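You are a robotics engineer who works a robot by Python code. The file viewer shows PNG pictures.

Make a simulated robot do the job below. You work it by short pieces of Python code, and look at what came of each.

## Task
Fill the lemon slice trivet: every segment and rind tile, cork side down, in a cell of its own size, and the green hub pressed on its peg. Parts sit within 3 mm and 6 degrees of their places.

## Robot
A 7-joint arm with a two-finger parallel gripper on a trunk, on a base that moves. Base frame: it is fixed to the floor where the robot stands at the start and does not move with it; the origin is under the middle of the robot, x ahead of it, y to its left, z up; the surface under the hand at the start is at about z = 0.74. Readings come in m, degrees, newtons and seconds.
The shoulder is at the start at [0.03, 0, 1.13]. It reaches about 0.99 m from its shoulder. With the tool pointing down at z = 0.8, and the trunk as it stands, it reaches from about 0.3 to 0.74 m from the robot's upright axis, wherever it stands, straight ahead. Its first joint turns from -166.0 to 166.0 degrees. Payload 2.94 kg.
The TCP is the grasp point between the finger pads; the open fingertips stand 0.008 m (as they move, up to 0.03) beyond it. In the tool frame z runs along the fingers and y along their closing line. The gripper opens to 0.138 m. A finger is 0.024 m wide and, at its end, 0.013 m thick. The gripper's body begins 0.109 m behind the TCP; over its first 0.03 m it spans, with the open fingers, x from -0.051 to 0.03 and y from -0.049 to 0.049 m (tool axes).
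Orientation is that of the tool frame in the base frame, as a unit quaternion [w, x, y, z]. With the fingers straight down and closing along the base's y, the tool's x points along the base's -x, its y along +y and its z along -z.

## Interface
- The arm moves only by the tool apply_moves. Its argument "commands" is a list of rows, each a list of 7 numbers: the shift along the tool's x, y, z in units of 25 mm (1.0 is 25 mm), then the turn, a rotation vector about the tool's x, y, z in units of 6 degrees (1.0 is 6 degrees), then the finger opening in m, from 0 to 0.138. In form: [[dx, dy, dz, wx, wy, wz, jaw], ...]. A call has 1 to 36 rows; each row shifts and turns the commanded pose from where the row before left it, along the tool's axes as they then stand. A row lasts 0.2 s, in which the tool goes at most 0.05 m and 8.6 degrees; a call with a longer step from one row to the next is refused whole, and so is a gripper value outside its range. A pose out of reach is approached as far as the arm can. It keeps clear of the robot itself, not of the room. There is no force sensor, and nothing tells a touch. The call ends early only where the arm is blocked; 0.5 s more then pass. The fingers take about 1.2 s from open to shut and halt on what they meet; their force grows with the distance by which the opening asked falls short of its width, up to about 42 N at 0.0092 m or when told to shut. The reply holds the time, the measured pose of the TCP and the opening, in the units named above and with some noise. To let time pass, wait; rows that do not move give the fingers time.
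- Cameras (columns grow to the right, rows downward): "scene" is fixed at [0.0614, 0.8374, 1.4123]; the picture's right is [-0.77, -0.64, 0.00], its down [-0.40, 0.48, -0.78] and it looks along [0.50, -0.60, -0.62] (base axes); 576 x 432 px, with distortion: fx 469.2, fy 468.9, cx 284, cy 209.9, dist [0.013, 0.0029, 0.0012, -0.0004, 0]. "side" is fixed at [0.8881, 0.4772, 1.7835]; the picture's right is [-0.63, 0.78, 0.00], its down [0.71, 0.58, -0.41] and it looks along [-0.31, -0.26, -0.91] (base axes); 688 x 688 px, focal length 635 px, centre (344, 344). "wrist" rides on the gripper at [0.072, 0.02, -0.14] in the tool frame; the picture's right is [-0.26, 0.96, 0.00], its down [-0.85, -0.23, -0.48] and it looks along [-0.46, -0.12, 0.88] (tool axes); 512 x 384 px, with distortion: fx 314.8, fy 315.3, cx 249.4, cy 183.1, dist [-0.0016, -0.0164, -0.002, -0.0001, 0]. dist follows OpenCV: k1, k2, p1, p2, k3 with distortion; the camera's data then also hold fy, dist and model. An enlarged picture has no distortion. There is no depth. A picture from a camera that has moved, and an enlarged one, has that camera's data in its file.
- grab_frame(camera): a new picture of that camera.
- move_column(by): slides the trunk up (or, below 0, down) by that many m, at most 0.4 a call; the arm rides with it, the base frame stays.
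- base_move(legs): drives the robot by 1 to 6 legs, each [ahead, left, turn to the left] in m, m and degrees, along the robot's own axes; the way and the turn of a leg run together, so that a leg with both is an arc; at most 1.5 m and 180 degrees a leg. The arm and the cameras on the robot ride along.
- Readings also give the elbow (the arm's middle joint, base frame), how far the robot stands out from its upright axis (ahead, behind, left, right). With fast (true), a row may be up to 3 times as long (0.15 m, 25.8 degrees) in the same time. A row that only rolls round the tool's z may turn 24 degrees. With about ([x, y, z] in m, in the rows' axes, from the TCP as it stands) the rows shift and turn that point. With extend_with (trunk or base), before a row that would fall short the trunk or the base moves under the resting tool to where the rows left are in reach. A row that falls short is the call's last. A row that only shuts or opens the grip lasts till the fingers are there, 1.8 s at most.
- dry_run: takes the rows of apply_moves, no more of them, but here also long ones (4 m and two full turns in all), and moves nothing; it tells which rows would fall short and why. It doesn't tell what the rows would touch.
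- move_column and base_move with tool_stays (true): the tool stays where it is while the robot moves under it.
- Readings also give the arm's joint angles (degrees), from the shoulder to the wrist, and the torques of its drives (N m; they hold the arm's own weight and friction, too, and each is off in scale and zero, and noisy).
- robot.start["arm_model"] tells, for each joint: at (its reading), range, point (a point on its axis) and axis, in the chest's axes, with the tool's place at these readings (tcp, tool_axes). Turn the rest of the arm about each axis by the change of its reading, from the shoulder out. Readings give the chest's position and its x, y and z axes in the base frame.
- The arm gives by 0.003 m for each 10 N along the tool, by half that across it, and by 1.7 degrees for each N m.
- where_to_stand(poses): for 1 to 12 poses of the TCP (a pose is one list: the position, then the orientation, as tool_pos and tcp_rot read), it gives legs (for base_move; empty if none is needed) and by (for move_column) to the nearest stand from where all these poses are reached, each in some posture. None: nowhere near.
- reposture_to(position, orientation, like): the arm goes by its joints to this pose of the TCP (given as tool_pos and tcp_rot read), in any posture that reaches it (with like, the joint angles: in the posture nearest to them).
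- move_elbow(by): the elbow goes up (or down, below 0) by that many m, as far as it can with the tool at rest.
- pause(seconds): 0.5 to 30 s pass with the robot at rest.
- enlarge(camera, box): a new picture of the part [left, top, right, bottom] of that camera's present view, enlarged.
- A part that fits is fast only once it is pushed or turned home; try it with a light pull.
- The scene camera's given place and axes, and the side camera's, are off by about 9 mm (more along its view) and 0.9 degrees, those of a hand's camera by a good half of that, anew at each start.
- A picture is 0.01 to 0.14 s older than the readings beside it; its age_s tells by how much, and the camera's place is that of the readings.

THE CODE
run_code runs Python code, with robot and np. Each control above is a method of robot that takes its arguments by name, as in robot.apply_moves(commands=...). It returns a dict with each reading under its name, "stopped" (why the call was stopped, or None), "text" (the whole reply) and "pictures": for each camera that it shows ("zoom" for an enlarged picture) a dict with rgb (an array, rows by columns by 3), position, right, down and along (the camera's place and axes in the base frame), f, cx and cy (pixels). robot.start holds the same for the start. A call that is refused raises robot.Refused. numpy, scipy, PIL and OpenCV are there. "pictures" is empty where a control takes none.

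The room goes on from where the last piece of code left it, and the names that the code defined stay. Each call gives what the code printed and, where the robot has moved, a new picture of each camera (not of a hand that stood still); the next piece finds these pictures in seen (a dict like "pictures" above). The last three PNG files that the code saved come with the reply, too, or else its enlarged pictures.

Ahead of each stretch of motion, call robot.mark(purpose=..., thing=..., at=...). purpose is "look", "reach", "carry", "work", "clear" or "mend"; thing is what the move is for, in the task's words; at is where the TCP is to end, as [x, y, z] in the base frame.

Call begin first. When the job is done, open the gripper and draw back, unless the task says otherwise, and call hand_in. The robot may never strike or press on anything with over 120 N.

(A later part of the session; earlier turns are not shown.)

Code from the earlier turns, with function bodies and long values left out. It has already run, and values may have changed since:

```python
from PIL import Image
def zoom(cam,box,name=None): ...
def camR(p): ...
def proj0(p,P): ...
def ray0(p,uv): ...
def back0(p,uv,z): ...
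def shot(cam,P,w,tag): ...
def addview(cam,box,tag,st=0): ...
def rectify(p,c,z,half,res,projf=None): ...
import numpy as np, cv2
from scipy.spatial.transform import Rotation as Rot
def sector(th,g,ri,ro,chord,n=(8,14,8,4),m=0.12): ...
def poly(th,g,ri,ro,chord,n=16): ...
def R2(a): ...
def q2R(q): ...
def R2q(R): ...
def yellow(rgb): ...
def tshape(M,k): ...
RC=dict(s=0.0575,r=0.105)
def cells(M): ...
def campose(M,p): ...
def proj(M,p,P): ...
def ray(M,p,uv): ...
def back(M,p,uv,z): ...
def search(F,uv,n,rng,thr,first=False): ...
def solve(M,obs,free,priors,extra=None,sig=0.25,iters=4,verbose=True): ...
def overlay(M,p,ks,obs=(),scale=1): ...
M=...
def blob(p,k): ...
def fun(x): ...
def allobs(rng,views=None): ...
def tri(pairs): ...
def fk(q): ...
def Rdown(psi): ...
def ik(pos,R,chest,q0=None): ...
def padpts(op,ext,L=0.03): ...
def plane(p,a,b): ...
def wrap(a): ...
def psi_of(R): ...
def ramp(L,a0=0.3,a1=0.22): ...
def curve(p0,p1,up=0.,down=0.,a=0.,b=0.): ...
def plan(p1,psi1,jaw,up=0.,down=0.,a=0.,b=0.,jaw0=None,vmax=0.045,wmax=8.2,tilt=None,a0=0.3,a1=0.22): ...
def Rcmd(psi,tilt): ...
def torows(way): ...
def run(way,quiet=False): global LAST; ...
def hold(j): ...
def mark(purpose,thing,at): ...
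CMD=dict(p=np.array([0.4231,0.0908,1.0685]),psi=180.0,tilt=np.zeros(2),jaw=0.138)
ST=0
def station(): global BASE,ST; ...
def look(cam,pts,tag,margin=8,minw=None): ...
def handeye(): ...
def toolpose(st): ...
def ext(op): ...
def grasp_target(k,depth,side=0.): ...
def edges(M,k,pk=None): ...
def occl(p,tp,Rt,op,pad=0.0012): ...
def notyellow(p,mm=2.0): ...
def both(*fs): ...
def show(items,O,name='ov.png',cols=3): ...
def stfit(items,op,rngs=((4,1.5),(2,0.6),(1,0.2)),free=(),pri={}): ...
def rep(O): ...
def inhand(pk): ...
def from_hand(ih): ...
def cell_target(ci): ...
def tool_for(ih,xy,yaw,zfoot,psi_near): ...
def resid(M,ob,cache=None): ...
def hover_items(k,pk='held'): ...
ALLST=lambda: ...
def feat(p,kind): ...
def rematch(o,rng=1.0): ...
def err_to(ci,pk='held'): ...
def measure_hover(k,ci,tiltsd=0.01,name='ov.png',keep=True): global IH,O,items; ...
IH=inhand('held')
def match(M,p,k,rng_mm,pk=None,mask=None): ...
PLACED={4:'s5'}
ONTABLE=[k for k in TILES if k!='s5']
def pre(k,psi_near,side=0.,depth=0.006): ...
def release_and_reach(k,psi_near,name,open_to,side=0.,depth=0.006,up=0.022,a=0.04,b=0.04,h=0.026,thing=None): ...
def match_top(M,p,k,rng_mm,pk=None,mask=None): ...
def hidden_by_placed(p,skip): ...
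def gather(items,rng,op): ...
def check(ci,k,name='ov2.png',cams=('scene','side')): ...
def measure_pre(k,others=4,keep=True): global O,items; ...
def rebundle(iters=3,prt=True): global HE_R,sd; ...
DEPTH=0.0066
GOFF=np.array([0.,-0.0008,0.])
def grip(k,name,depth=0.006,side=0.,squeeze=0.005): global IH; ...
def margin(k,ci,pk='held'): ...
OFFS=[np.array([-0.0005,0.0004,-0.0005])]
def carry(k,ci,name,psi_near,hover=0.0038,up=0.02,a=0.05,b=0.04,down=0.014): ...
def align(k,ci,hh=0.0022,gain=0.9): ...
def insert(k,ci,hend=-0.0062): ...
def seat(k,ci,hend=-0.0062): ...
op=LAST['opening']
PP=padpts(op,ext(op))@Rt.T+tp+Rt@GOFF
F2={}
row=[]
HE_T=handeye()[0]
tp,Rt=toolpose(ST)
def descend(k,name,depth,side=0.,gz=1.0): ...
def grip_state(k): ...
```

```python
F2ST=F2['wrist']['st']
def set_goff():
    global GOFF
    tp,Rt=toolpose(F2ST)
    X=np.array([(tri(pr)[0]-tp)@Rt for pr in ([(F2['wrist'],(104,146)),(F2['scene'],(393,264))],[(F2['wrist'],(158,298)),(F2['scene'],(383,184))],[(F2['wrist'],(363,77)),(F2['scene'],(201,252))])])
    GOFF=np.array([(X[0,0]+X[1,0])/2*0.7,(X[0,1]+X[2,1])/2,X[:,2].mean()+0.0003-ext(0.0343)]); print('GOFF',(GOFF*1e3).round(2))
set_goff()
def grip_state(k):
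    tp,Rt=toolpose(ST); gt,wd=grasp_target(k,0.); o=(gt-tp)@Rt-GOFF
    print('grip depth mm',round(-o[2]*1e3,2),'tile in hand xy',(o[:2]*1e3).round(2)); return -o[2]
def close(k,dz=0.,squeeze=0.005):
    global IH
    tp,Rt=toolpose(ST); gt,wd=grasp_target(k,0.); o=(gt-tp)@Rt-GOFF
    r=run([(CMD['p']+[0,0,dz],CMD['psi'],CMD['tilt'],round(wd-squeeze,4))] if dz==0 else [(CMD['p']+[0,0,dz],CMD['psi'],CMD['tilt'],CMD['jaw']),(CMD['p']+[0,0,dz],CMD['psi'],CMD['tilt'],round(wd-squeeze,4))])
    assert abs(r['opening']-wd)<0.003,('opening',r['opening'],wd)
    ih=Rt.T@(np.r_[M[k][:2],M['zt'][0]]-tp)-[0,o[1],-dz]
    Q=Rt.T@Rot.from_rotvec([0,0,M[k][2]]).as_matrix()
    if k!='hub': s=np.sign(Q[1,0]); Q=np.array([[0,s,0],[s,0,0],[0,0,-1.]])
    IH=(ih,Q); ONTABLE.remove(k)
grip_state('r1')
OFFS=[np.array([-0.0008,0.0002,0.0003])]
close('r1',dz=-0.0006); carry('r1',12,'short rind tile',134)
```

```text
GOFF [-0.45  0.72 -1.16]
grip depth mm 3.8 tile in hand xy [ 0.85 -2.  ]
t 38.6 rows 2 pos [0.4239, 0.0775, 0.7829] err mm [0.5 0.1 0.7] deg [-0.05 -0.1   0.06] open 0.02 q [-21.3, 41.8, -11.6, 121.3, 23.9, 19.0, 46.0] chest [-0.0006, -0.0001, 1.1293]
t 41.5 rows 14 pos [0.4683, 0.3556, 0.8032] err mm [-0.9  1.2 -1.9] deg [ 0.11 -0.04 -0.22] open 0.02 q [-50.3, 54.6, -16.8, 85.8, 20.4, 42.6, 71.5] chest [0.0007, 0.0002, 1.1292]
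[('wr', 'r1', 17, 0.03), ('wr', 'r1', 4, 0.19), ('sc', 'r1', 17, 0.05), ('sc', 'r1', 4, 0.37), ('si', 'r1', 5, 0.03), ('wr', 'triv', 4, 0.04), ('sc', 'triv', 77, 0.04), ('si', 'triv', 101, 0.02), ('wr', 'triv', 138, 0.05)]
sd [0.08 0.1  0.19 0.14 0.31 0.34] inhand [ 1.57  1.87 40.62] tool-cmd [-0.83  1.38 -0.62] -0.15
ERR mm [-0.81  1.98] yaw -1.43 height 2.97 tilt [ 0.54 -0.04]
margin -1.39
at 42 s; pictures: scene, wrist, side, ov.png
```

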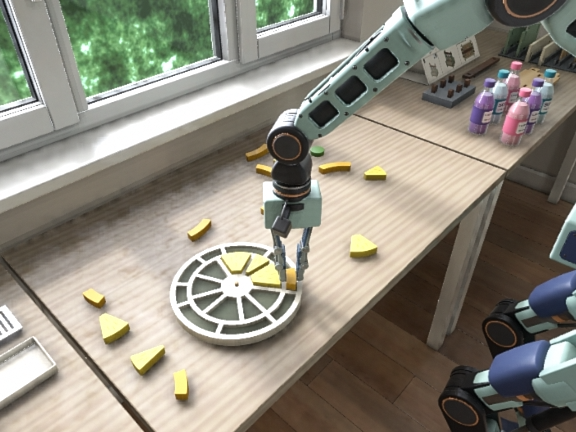

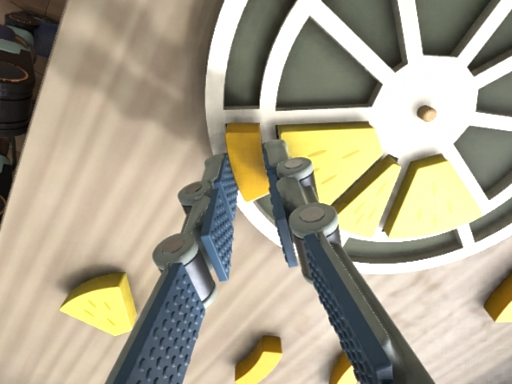

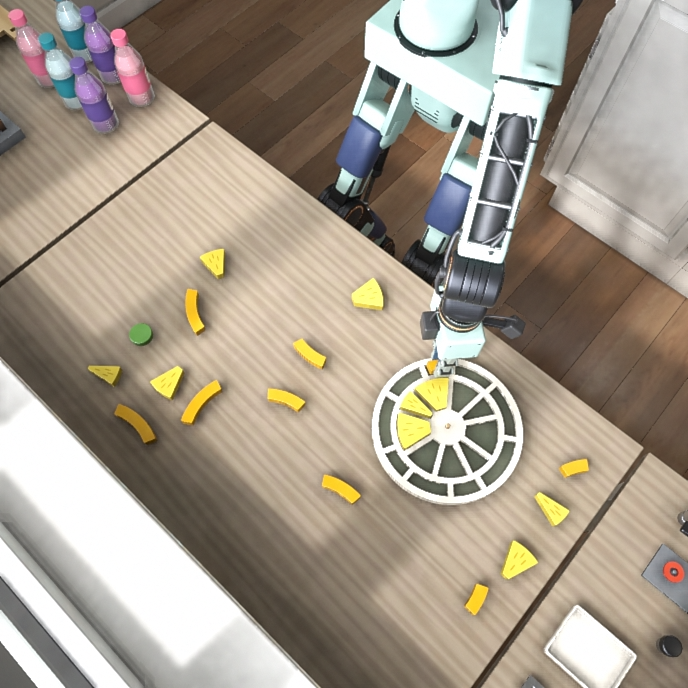

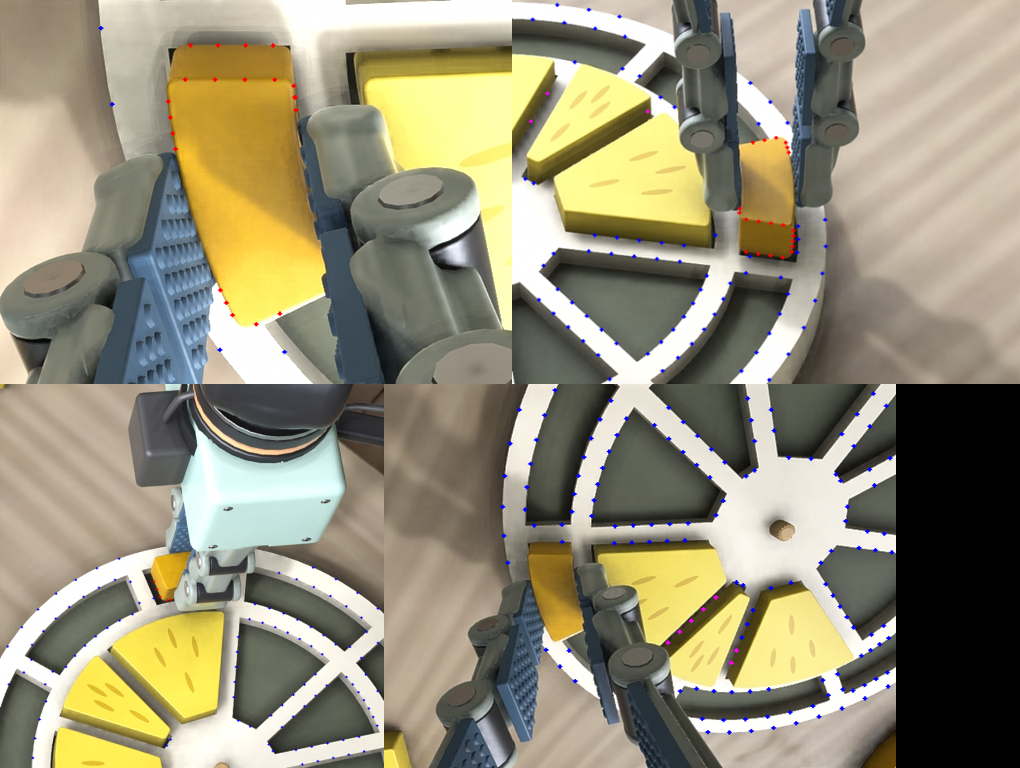

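```python
def hidden_by_placed(p,skip):
    C=campose(M,p)[1]; zt=M['tc'][2]-DEPTH+M['H'][0]; im=np.zeros((1040,1040),np.uint8)
    for ci,k in PLACED.items():
        if k==skip or k=='hub': continue
        typ,th,a,sh=cells(M)[ci]; pl=poly(*sh)@R2(a).T; cv2.fillPoly(im,[np.round((pl+0.13)*4000).astype(np.int32)],1)
    if skip=='triv': im=cv2.dilate(im,np.ones((7,7)))
    def f(P,uv):
        ok=np.ones(len(P),bool); low=P[:,2]<zt
        for fr in (0.35,0.7,1.05):
            q=P+(C-P)*((zt-P[:,2])*fr/(C[2]-P[:,2]))[:,None]; ij=np.clip(np.round((q[:,:2]-M['tc'][:2]+0.13)*4000).astype(int),0,1039)
            ok&=~(low&(im[ij[:,1],ij[:,0]]>0))
        return ok
    return f
def gather(items,rng,op):
    tp,Rt=toolpose(ST); O=[]
    for p,k,pk in items:
        m=occl(p,tp,Rt,op)
        if k=='triv': m=both(m,notyellow(p),hidden_by_placed(p,k))
        elif pk is not None: m=both(m,hidden_by_placed(p,k))
        o=match(M,p,k,rng,pk,m)
        if o: O.append(o)
        if pk is not None and rng<2:
            o=match_top(M,p,k,rng,pk,m)
            if o: O.append(o)
    return O
def rind_end():
    tip=IH[0][2]-(ext(0.02)+GOFF[2])   # fingertip above the tile's foot
    return -DEPTH+M['H'][0]+0.0007-tip
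print(rind_end()); seat('r1',12,rind_end())
```

```text
-0.0014145949791287537
t 42.2 rows 3 pos [0.4696, 0.3527, 0.8054] err mm [-0.3  0.1  1.1] deg [ 0.11 -0.04 -0.17] open 0.02 q [-49.8, 54.5, -16.5, 85.9, 20.0, 42.4, 70.1] chest [0.0006, 0.0002, 1.1292]
[('wr', 'r1', 17, 0.05), ('wr', 'r1', 4, 0.22), ('sc', 'r1', 18, 0.08), ('sc', 'r1', 4, 0.31), ('si', 'r1', 5, 0.05), ('wr', 'triv', 5, 0.02), ('sc', 'triv', 75, 0.04), ('si', 'triv', 102, 0.02), ('wr', 'triv', 128, 0.04)]
sd [0.08 0.1  0.19 0.14 0.32 0.33] inhand [ 1.58  1.94 40.61] tool-cmd [-0.57  0.75  0.14] -0.22
ERR mm [ 0.16 -0.39] yaw -0.1 height 2.98 tilt [ 0.81 -0.02]
asked [ 0.73 -1.78 -0.77] got [ 0.99 -2.41 -0.  ] margin 0.65
t 43.0 rows 3 pos [0.4693, 0.3541, 0.7991] err mm [-0.5  1.3 -0.8] deg [ 0.11 -0.04 -0.22] open 0.02 q [-49.8, 55.0, -16.4, 85.8, 20.1, 42.0, 70.1] chest [0.0007, 0.0002, 1.1292]
[('wr', 'r1', 11, 0.05), ('wr', 'r1', 4, 0.07), ('sc', 'r1', 10, 0.07), ('sc', 'r1', 4, 0.05), ('wr', 'triv', 5, 0.03), ('sc', 'triv', 73, 0.05), ('si', 'triv', 100, 0.02), ('wr', 'triv', 125, 0.03)]
sd [0.2  0.25 0.21 0.31 0.4  0.45] inhand [ 1.51  1.96 40.51] tool-cmd [-0.78  0.89 -0.06] -0.3
ERR mm [-0.08 -0.12] yaw 0.01 height -1.53 tilt [1.06 0.07]
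slip in hand [-0.07  0.02 -0.09]
at 43 s; pictures: scene, wrist, side, ov.png
```

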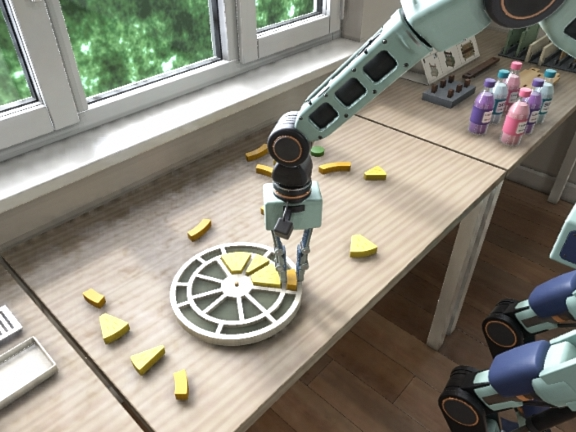

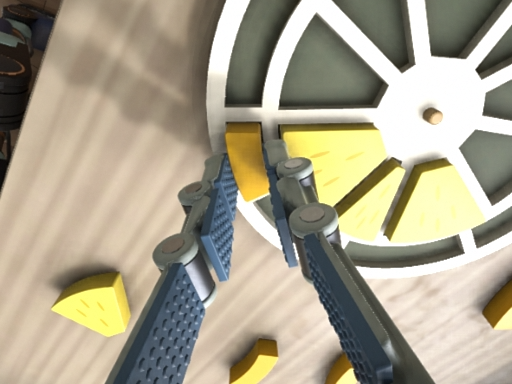

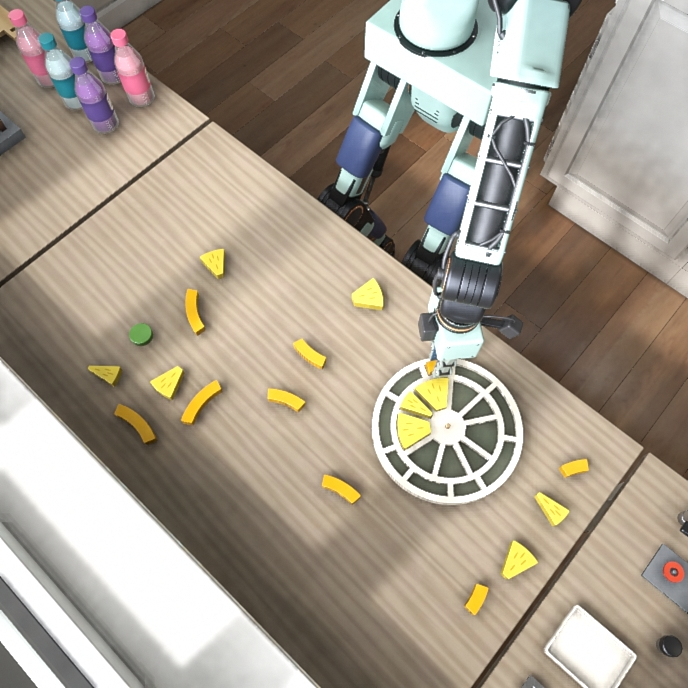

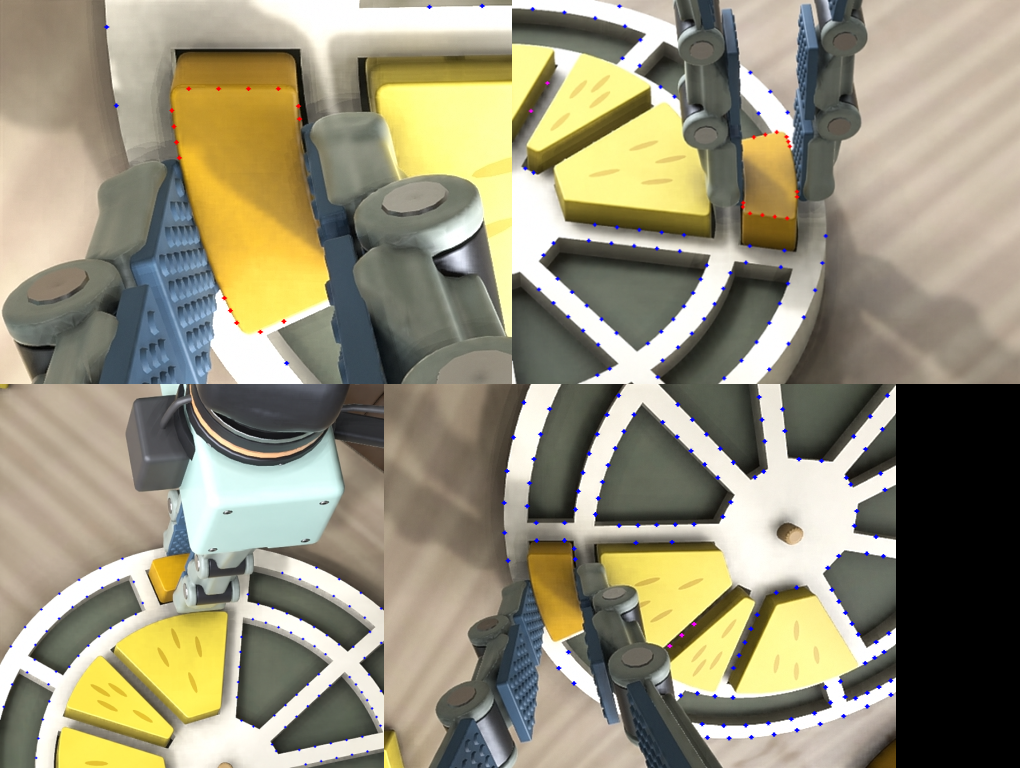

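```python
PLACED[12]='r1'
release_and_reach('s4',234,'wide segment',0.027,thing='short rind tile',up=0.012)
measure_pre('s4'); d=check(12,'r1')
```

```text
t 47.4 rows 17 pos [0.4286, 0.1689, 0.8064] err mm [-1.4 -0.  -0.1] deg [0.1  0.05 0.18] open 0.0672 q [-17.1, 40.4, 6.8, 115.5, -10.3, 24.6, -22.8] chest [0.0007, 0.0003, 1.1292]
[('wr', 's4', 31, 0.06), ('wr', 'r4', 11, 0.06)] st [ 0.1  1.5  0.4 -0.3  0.1  0.1] tool-cmd [-0.18 -0.2   0.28] 0.2
SEAT r1 cell 12 xy [1.02 0.64] yaw -0.36 dz 0.14 tilt [ 0.9 -0.6] [('sc', 'r1', 21, 0.05), ('sc', 'r1', 4, 0.06), ('si', 'r1', 20, 0.01), ('si', 'r1', 16, 0.07)]
at 47 s; pictures: scene, wrist, side, ov.png, ov2.png
```

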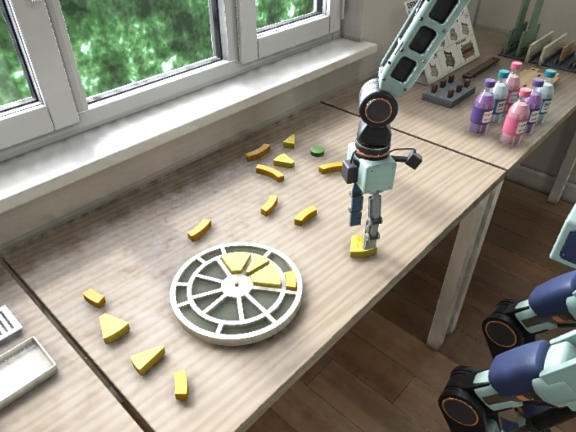

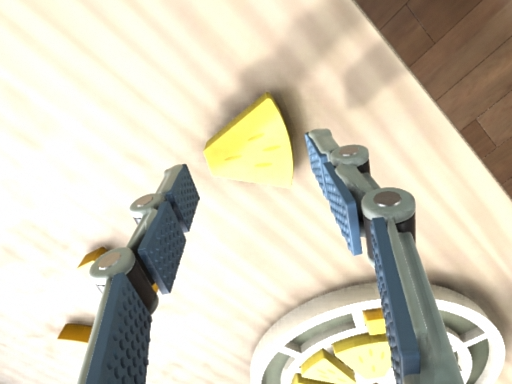

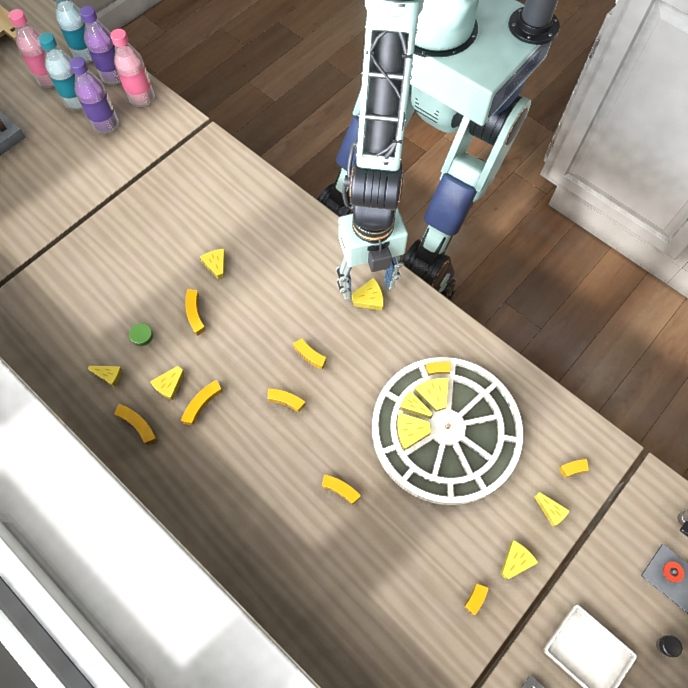

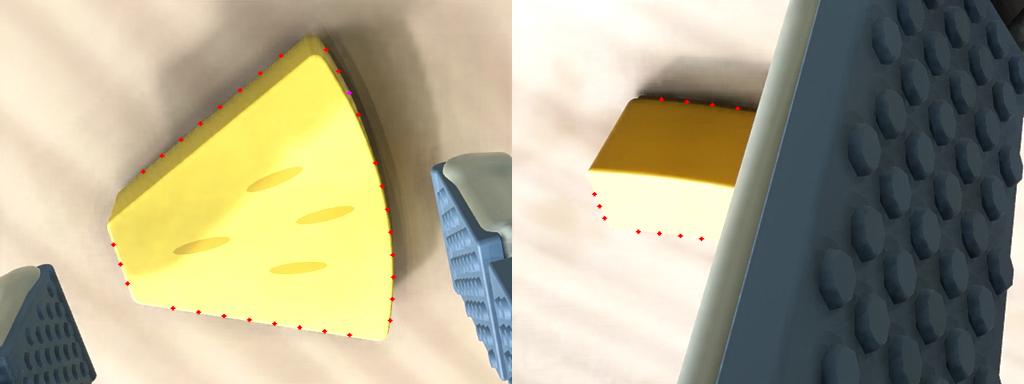

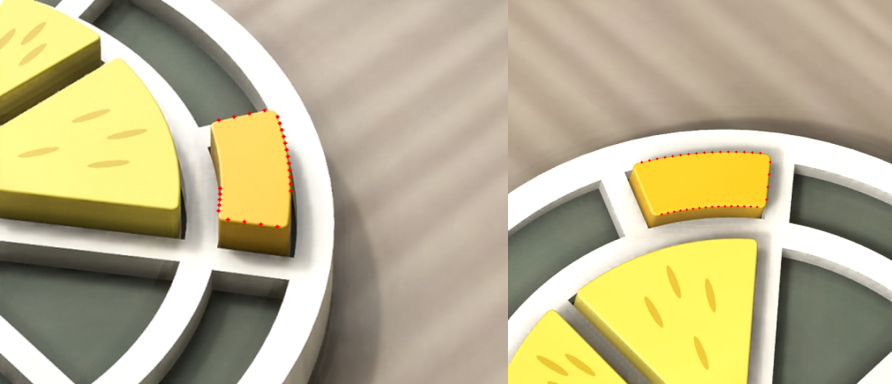

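```python
grip('s4','wide segment')
xy,a_=cell_target(0); tgt,psi=tool_for(IH,xy,a_,M['tc'][2]+0.05,206)
mark('carry','wide segment',tgt-[0,0,0.05+DEPTH])
way=plan(tgt-[0.19,0.17,0],psi,CMD['jaw'],up=0.02,a=0.04)
print(robot.dry_run(commands=torows(way))['text']); r=run(way)
p_before=np.array(r['tool_pos']); R_before=q2R(r['tcp_rot'])
r=robot.base_move(legs=[[0.19,0.17,0]]); LAST=r; print(r['text'])
```

```text
t 49.1 rows 5 pos [0.4303, 0.168, 0.7784] err mm [-0.2 -0.4 -0.6] deg [ 0.    0.   -0.38] open 0.0539 q [-17.9, 44.5, 5.8, 114.4, -10.7, 21.7, -21.9] chest [0.0006, 0.0002, 1.1292]
every row is in reach
t 51.2 rows 9 pos [0.3289, 0.3098, 0.848] err mm [-0.2  0.3  0.1] deg [-0.11 -0.03 -0.15] open 0.0539 q [-46.5, 34.1, -0.6, 116.7, 0.6, 29.4, 19.8] chest [0.0006, 0.0003, 1.1292]
t: 53.4
tool_pos: [0.5173, 0.4731, 0.8482]
tcp_rot: [0.0, -0.224, 0.975, -0.001]
opening: 0.0539
joint angles: [-46.4, 34.0, -0.5, 116.8, 0.6, 29.3, 19.6]
joint torques: [-0.59, -15.77, -0.83, -4.26, -0.02, 0.0, 0.09]
elbow: [0.3788, 0.3313, 1.4092]
trunk travel left (down, up): [-0.35, 0.104]
robot x, y, heading: [0.1889, 0.161, -0.3]
stands out: [0.383, 0.283, 0.365, 0.283]
chest position: [0.1885, 0.1623, 1.13]
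chest axes: [[1.0, -0.001, 0.0002], [0.001, 1.0, 0.0001], [-0.0002, -0.0001, 1.0]]
at 53 s; pictures: scene, wrist, side
```

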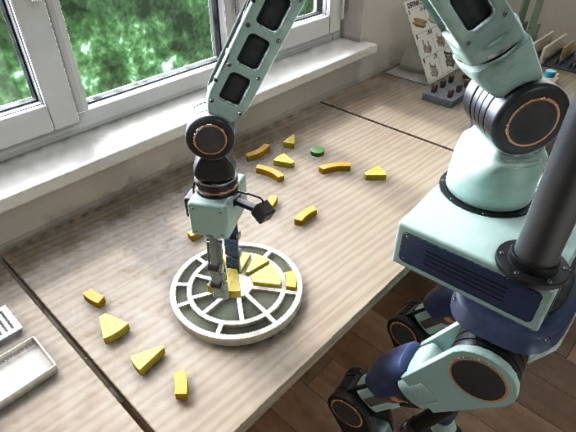

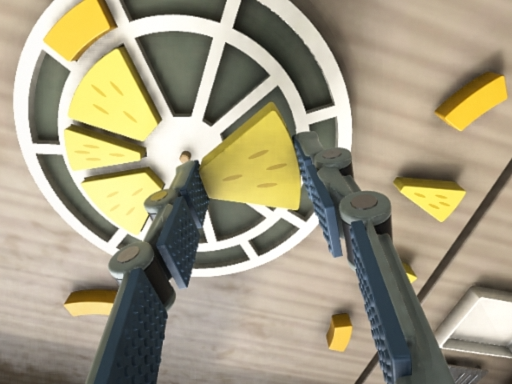

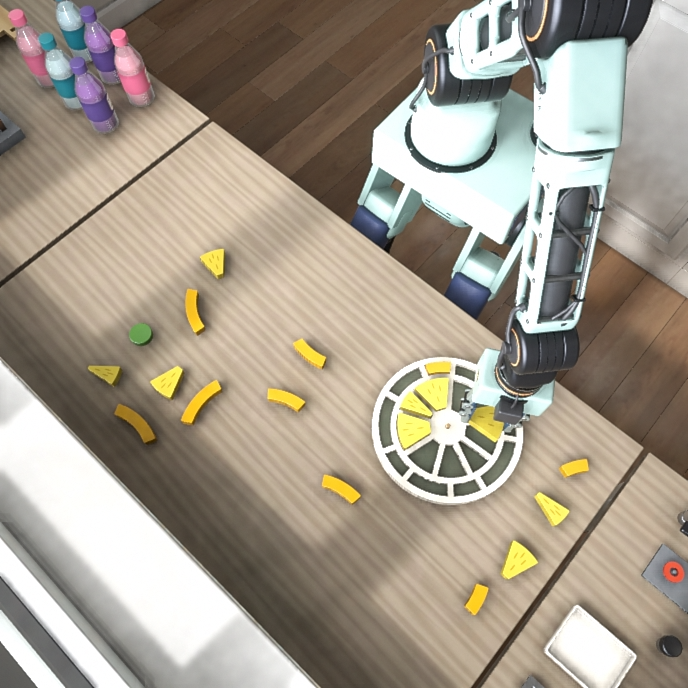

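```python
CMD['p']=np.array([0.1885,0.1623,1.13])+Rot.from_rotvec([0,0,0.001]).as_matrix()@(CMD['p']-[0.0006,0.0003,1.1292]); CMD['psi']+=0.06
measure_hover('s4',0,keep=False)
e,ey,h=err_to(0); tgt=CMD['p']+np.r_[-e,0.0035-h]
way=plan(tgt,CMD['psi']-ey,CMD['jaw'],down=0.012,vmax=0.02,a0=0.5,a1=0.25); way.append(way[-1])
run(way); measure_hover('s4',0); OFFS=[toolpose(ST)[0]-CMD['p']]; print('margin',margin('s4',0))
```

```text
[('wr', 's4', 27, 0.11), ('sc', 's4', 16, 0.05), ('sc', 's4', 4, 0.39), ('si', 's4', 14, 0.02), ('si', 's4', 9, 0.0), ('wr', 'triv', 31, 0.03), ('sc', 'triv', 136, 0.04), ('si', 'triv', 100, 0.02), ('wr', 'triv', 196, 0.04)]
sd [0.08 0.09 0.14 0.11 0.33 0.25] inhand [ 0.15  0.33 35.64] tool-cmd [ 1.02  0.06 -0.14] -0.06
ERR mm [-1.91 -8.13] yaw 0.05 height 52.05 tilt [-0.05  0.01]
t 54.8 rows 7 pos [0.5202, 0.4805, 0.801] err mm [1.6 0.6 0.8] deg [-0.11 -0.03  0.06] open 0.0539 q [-46.8, 41.3, -0.4, 114.3, 0.6, 24.4, 20.1] chest [0.189, 0.164, 1.1292]
[('wr', 's4', 27, 0.12), ('sc', 's4', 16, 0.06), ('sc', 's4', 4, 0.44), ('si', 's4', 14, 0.02), ('si', 's4', 8, 0.07), ('wr', 'triv', 30, 0.02), ('sc', 'triv', 140, 0.04), ('si', 'triv', 96, 0.01), ('wr', 'triv', 169, 0.03)]
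sd [0.07 0.09 0.14 0.1  0.34 0.25] inhand [ 0.13  0.26 35.65] tool-cmd [2.47 1.05 0.97] -0.03
ERR mm [1.48 0.93] yaw 0.11 height 4.6 tilt [-0.23 -0.01]
margin -0.5094407930576403
at 55 s; pictures: scene, wrist, side, ov.png
```

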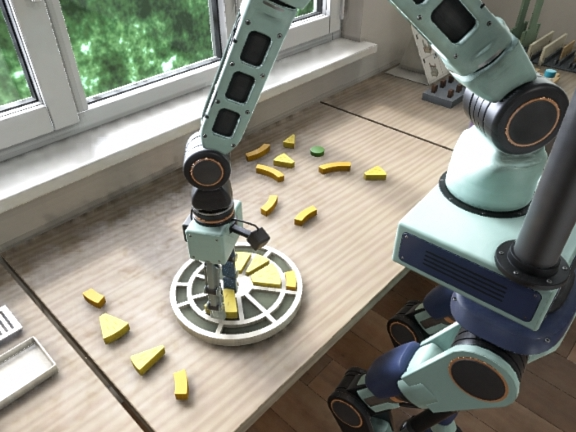

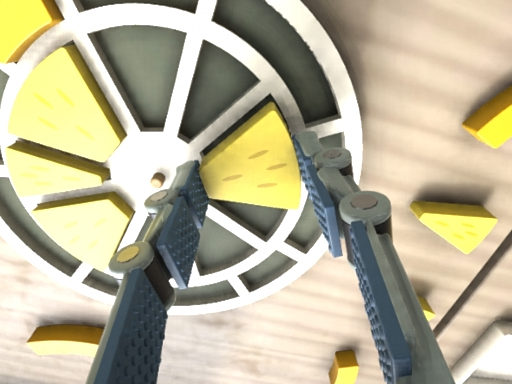

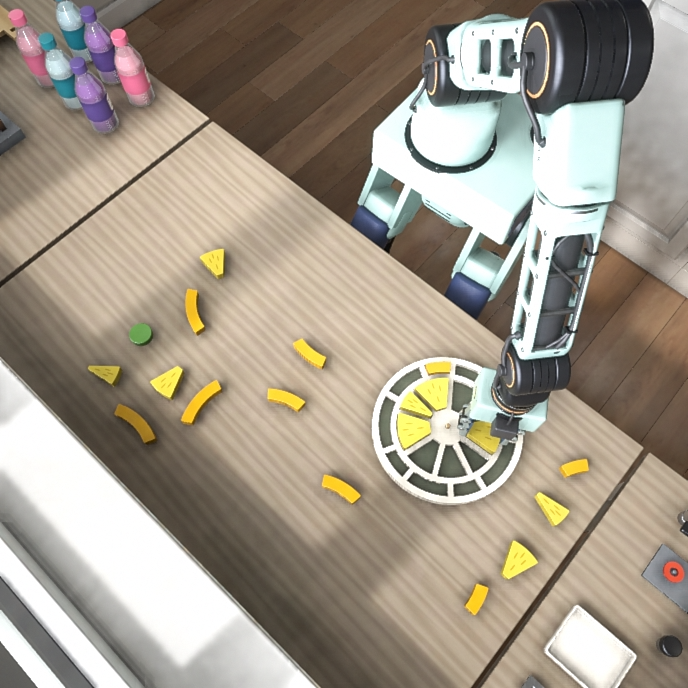

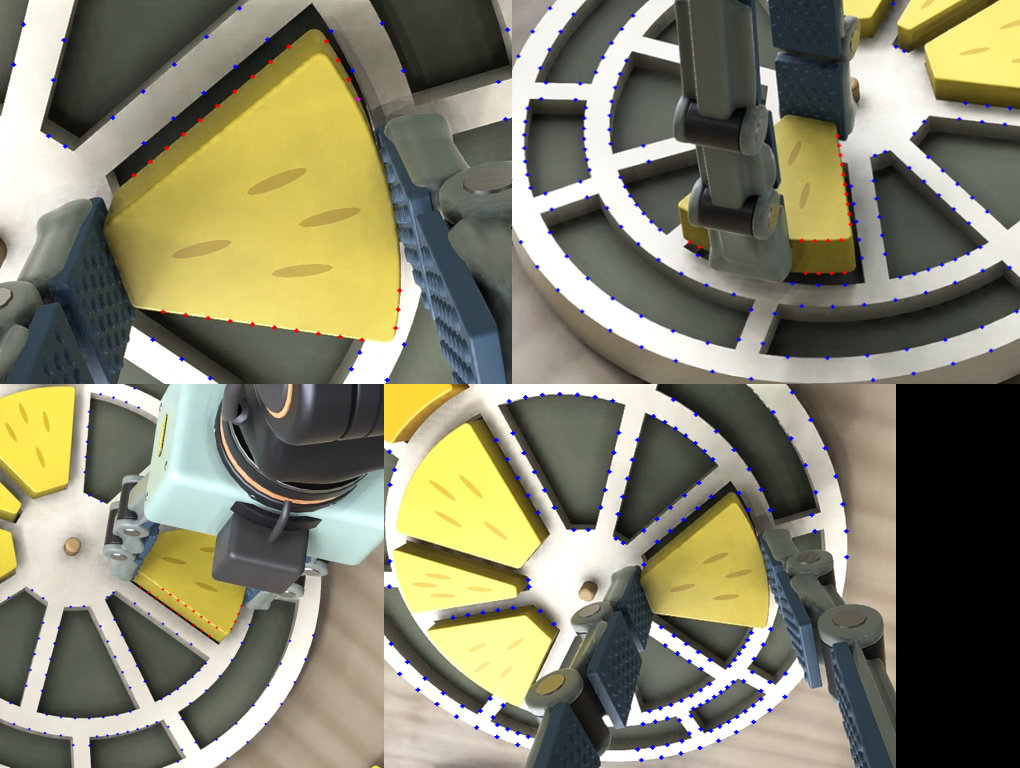

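```python
seat('s4',0)
```

```text
t 55.5 rows 3 pos [0.5184, 0.4795, 0.7968] err mm [ 1.1  0.4 -1. ] deg [-0.11 -0.03  0.17] open 0.0539 q [-46.8, 41.7, -0.4, 114.7, 0.7, 23.7, 20.1] chest [0.189, 0.1641, 1.1292]
[('wr', 's4', 27, 0.07), ('sc', 's4', 15, 0.03), ('sc', 's4', 4, 0.47), ('si', 's4', 14, 0.01), ('si', 's4', 8, 0.04), ('wr', 'triv', 20, 0.02), ('sc', 'triv', 134, 0.03), ('si', 'triv', 103, 0.02), ('wr', 'triv', 163, 0.03)]
sd [0.07 0.09 0.14 0.1  0.33 0.25] inhand [ 0.12  0.19 35.63] tool-cmd [ 1.9   0.43 -0.6 ] 0.08
ERR mm [-0.37 -0.58] yaw 0.18 height 0.65 tilt [-0.27 -0.15]
asked [-1.34 -0.84 -2.4 ] got [-1.92 -1.46 -3.96] margin 0.24
t 56.7 rows 4 pos [0.5192, 0.4786, 0.7899] err mm [ 1.7 -0.8 -1. ] deg [-0.03  0.11  0.26] open 0.0539 q [-46.6, 42.7, -0.3, 114.6, 0.7, 22.8, 19.9] chest [0.189, 0.1641, 1.1292]
[('wr', 's4', 13, 0.02), ('sc', 's4', 10, 0.05), ('sc', 's4', 4, 0.14), ('si', 's4', 3, 0.1), ('si', 's4', 8, 0.03), ('wr', 'triv', 25, 0.03), ('sc', 'triv', 128, 0.04), ('si', 'triv', 98, 0.02), ('wr', 'triv', 159, 0.06)]
sd [0.13 0.11 0.2  0.17 0.39 0.32] inhand [ 0.23  0.4  35.49] tool-cmd [ 2.04 -0.62 -0.94] 0.15
ERR mm [-0.26 -1.17] yaw 0.07 height -6.41 tilt [-0.19  0.59]
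slip in hand [ 0.11  0.21 -0.13]
at 57 s; pictures: scene, wrist, side, ov.png
```

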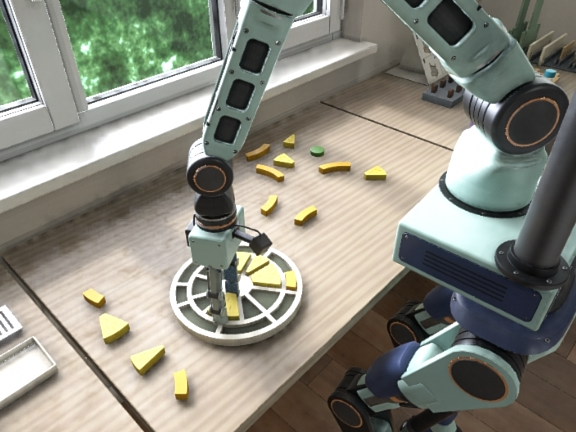

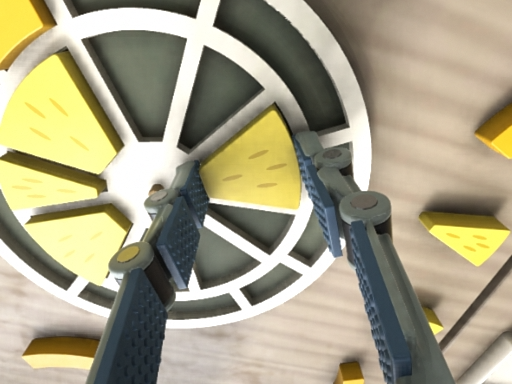

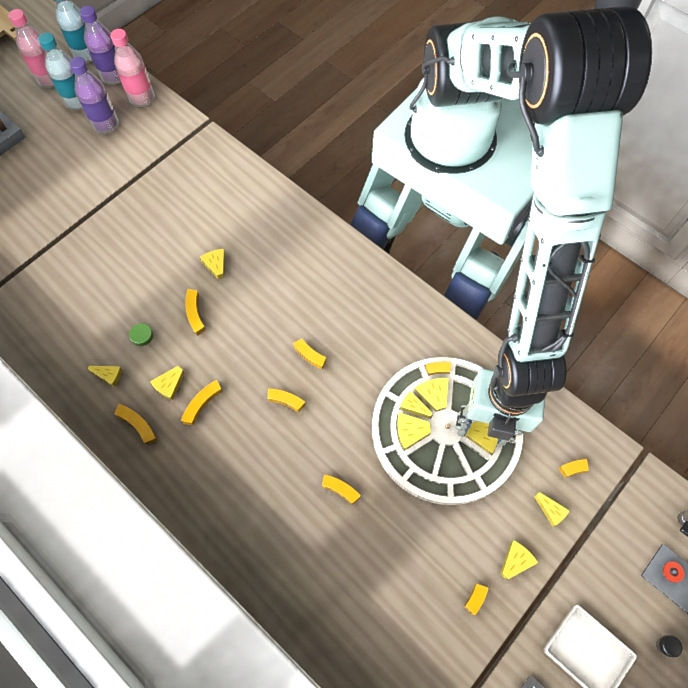

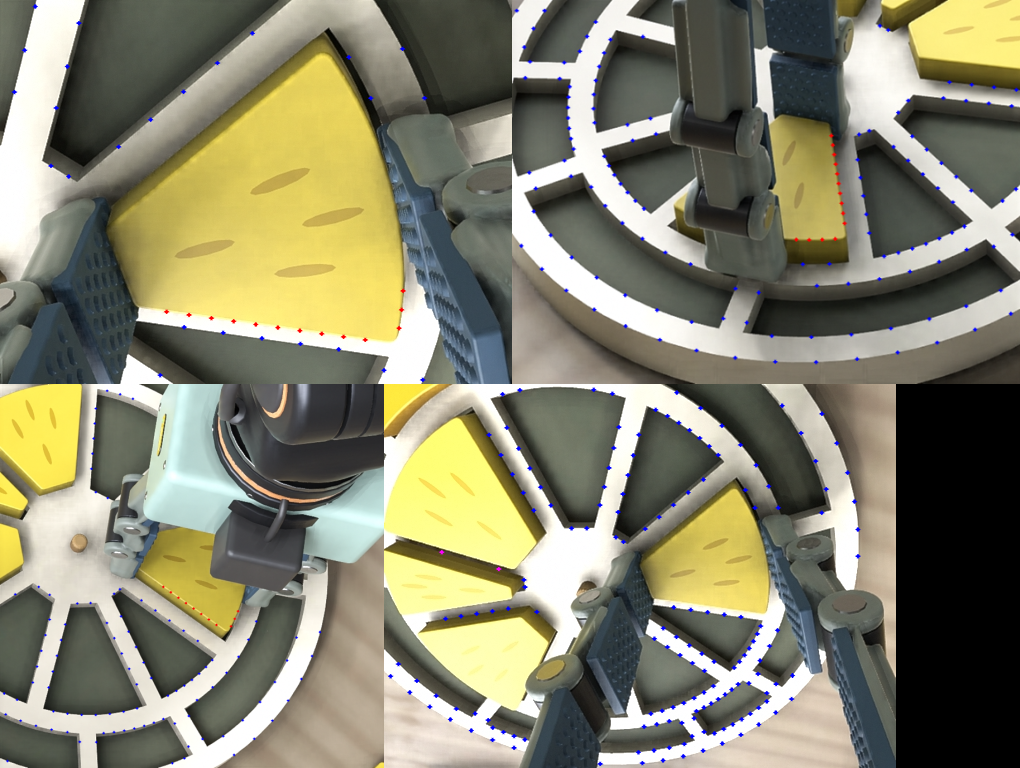

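```python
PLACED[0]='s4'
def align(k,ci,hh=0.0026):
    e,ey,h=err_to(ci); j=CMD['jaw']; dz=min(0,hh-h); t0=toolpose(ST)[0]; n=np.linalg.norm(e); gain=max(0.62,1-0.0005/n)
    d=np.r_[-e*gain,dz*0.8]
    w=(CMD['p']+d,CMD['psi']-ey*0.85,CMD['tilt'],j)
    run([(CMD['p']+d*[0.7,0.7,0.4],CMD['psi']-ey*0.6,CMD['tilt'],j),w])
    measure_hover(k,ci); OFFS.append(toolpose(ST)[0]-CMD['p']); print('asked',(d*1e3).round(2),'got',((toolpose(ST)[0]-t0)*1e3).round(2),'margin',round(margin(k,ci),2))
def release_and_reach(k,psi_near,name,open_to,side=0.,depth=0.006,up=0.02,a=0.04,b=0.04,h=0.024,thing=None):
    gt,wd,psi=pre(k,psi_near,side,depth); gt=gt-Rdown(psi)@GOFF; tgt=gt+[0,0,h]-np.r_[np.mean(OFFS[-6:],0)[:2],0]; jaw=round(wd+0.014,3)
    way=plan(tgt,psi,jaw,up=up,down=0.004,a=a,b=b,jaw0=open_to)
    dr=robot.dry_run(commands=torows(way))['text']
    if dr!='every row is in reach': print(dr); raise RuntimeError(dr)
    mark('clear',thing or 'tile',CMD['p']+[0,0,up]); run([hold(open_to)],quiet=True)
    mark('reach',name,gt); run(way)
release_and_reach('s8',170,'narrow segment',0.061,side=-0.003,thing='wide segment')
measure_pre('s8'); d=check(0,'s4')
```

```text
t 59.6 rows 9 pos [0.5487, 0.6309, 0.8041] err mm [0.8 0.7 0.8] deg [-0.09  0.24  0.18] open 0.0684 q [-60.9, 55.0, -9.2, 83.0, 10.9, 43.2, 57.1] chest [0.1889, 0.164, 1.1292]
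[('wr', 's8', 31, 0.05), ('wr', 'r8', 22, 0.02), ('wr', 's9', 31, 0.07), ('wr', 'r9', 32, 0.03)] st [-1.   0.1  0.3  0.5 -0.   0.2] tool-cmd [ 1.71  0.92 -0.04] 0.14
SEAT s4 cell 0 xy [-0.23 -1.  ] yaw 0.07 dz 0.01 tilt [0.5 0.5] [('sc', 's4', 23, 0.04), ('sc', 's4', 14, 0.05), ('si', 's4', 24, 0.04), ('si', 's4', 10, 0.09)]
at 60 s; pictures: scene, wrist, side, ov.png, ov2.png
```

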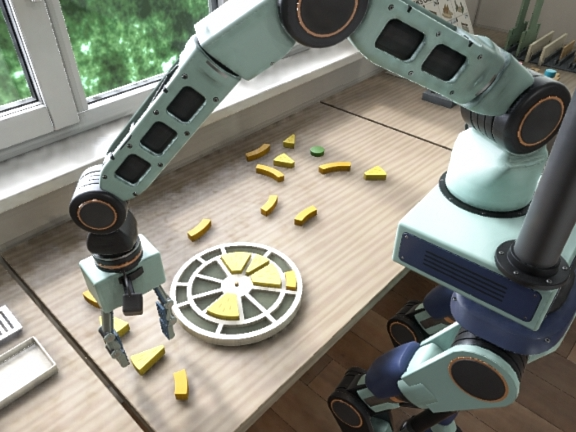

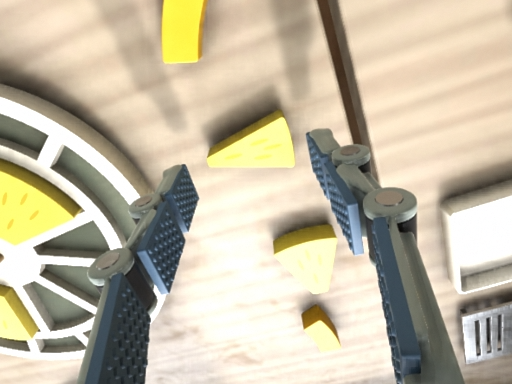

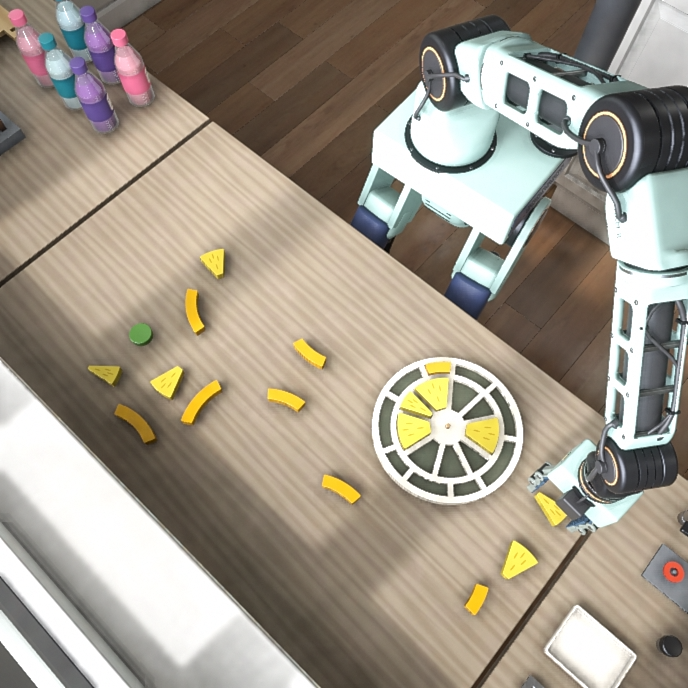

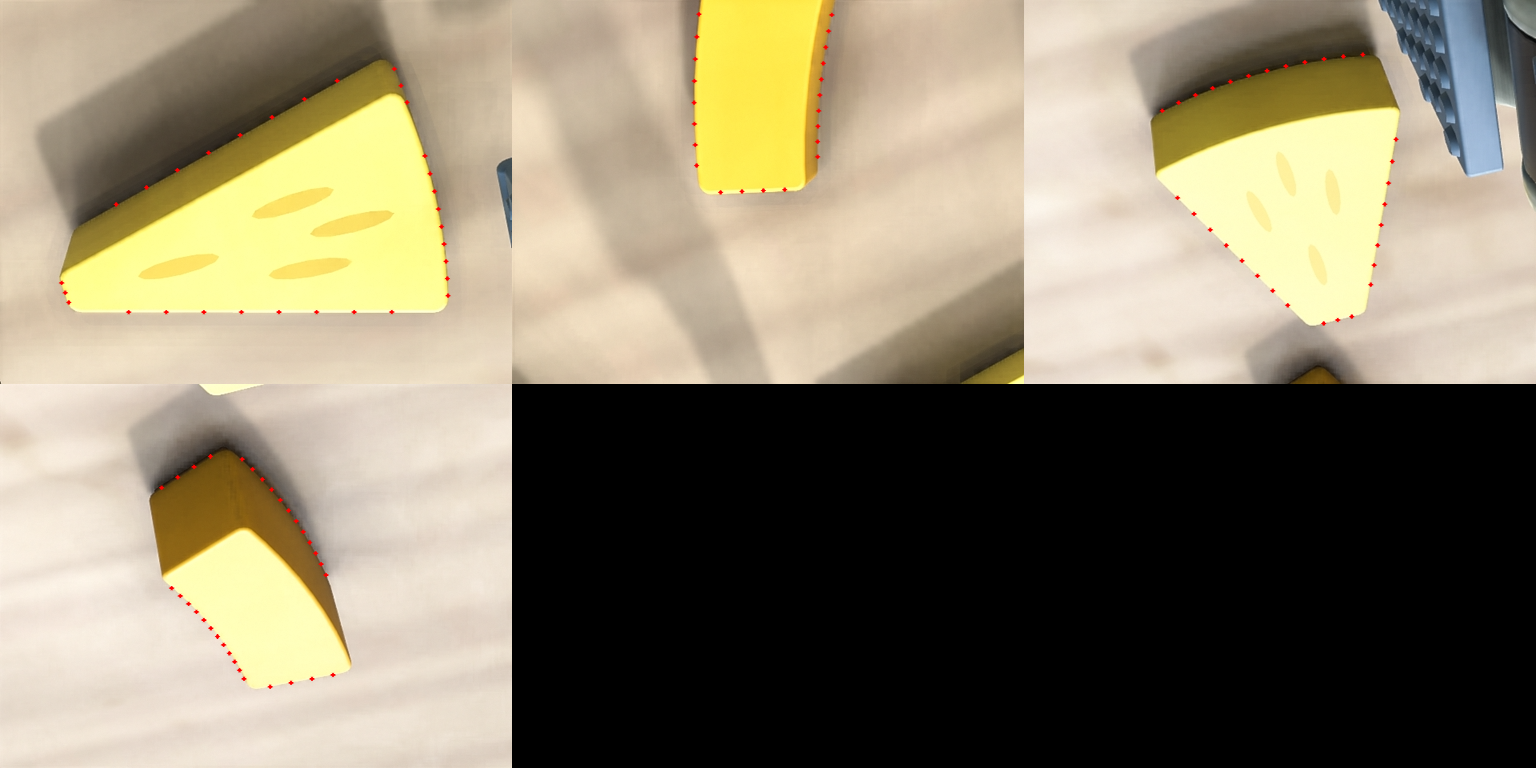

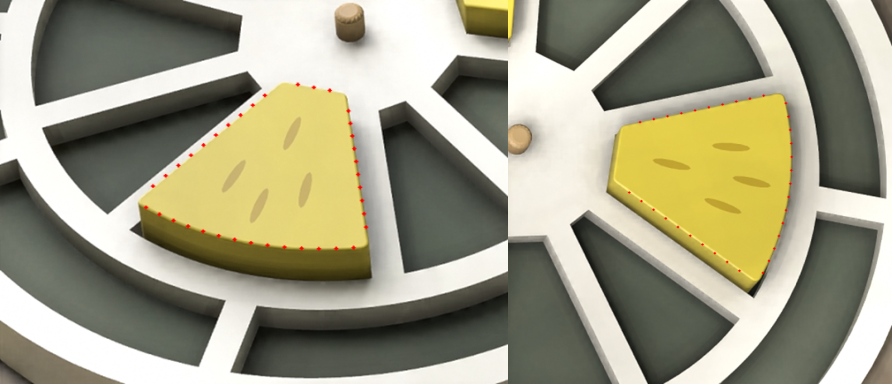

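```python
grip('s8','narrow segment',depth=0.0055,side=-0.003); carry('s8',8,'narrow segment',166,a=0.04,b=0.025,down=0.012)
def finger_gap(k):
    """least plan distance (mm) from either fingertip to a placed tile"""
    tp,Rt=toolpose(ST); h=LAST['opening']/2; best=99
    g=np.array([[x,s*y,ext(2*h)] for s in(-1,1) for x in np.linspace(-0.012,0.012,9) for y in np.linspace(h,h+0.013,6)])+GOFF
    W=(g@Rt.T+tp)[:,:2]-np.r_[err_to(CI)[0]]
    for ci,q in PLACED.items():
        x=M['p_'+q]; pl=(((poly(*tshape(M,q))-[RC[q[0]],0])@R2(x[2]).T+x[:2])*1000).astype(np.float32)
        best=min(best,min(-cv2.pointPolygonTest(pl,(float(u),float(v)),True) for u,v in W*1000))
    return best
d=check(4,'s5',None); d=check(5,'s3',None) if False else None
CI=8; fg=finger_gap('s8'); print('finger gap',fg)
if fg>1.0: seat('s8',8)
```

```text
t 61.4 rows 5 pos [0.5489, 0.6316, 0.7791] err mm [ 0.5  1.6 -0.8] deg [ 0.    0.   -0.13] open 0.0542 q [-60.6, 57.6, -8.9, 82.6, 11.3, 40.8, 57.2] chest [0.1889, 0.164, 1.1292]
t 63.9 rows 11 pos [0.5601, 0.4827, 0.8019] err mm [ 1.3  0.3 -0.2] deg [-0.36 -0.07  0.06] open 0.0542 q [-50.2, 44.2, -8.6, 108.0, 12.0, 28.9, 47.5] chest [0.1889, 0.164, 1.1292]
[('wr', 's8', 23, 0.08), ('wr', 's8', 10, 0.1), ('sc', 's8', 23, 0.06), ('sc', 's8', 12, 0.21), ('si', 's8', 4, 0.07), ('wr', 'triv', 8, 0.04), ('sc', 'triv', 93, 0.05), ('si', 'triv', 88, 0.02), ('wr', 'triv', 169, 0.04)]
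sd [0.1  0.08 0.22 0.14 0.33 0.3 ] inhand [ 2.18  0.47 37.31] tool-cmd [ 1.7   0.72 -0.12] 0.02
ERR mm [-0.2 -0.3] yaw 0.15 height 3.74 tilt [-0.23  1.44]
margin 0.71
SEAT s5 cell 4 xy [-0.57 -0.93] yaw -0.49 dz 0.09 tilt [0.1 0.6] [('sc', 's5', 24, 0.11), ('sc', 's5', 13, 0.26), ('si', 's5', 24, 0.06), ('si', 's5', 10, 0.06)]
finger gap 3.7036021747309418
t 65.0 rows 4 pos [0.5605, 0.4826, 0.792] err mm [ 1.6  0.1 -0.1] deg [-0.34  0.04  0.25] open 0.0542 q [-50.0, 45.5, -8.3, 107.6, 12.2, 28.0, 47.4] chest [0.189, 0.1641, 1.1292]
[('wr', 's8', 13, 0.1), ('wr', 's8', 10, 0.1), ('sc', 's8', 11, 0.04), ('sc', 's8', 12, 0.08), ('wr', 'triv', 8, 0.02), ('sc', 'triv', 84, 0.03), ('si', 'triv', 85, 0.01), ('wr', 'triv', 162, 0.04)]
sd [0.2  0.19 0.29 0.28 0.37 0.34] inhand [ 2.69  0.61 36.61] tool-cmd [ 1.71  1.04 -0.06] 0.11
ERR mm [-0.56  0.38] yaw 0.11 height -5.44 tilt [-0.02  2.04]
slip in hand [ 0.51  0.13 -0.7 ]
at 65 s; pictures: scene, wrist, side, ov.png
```

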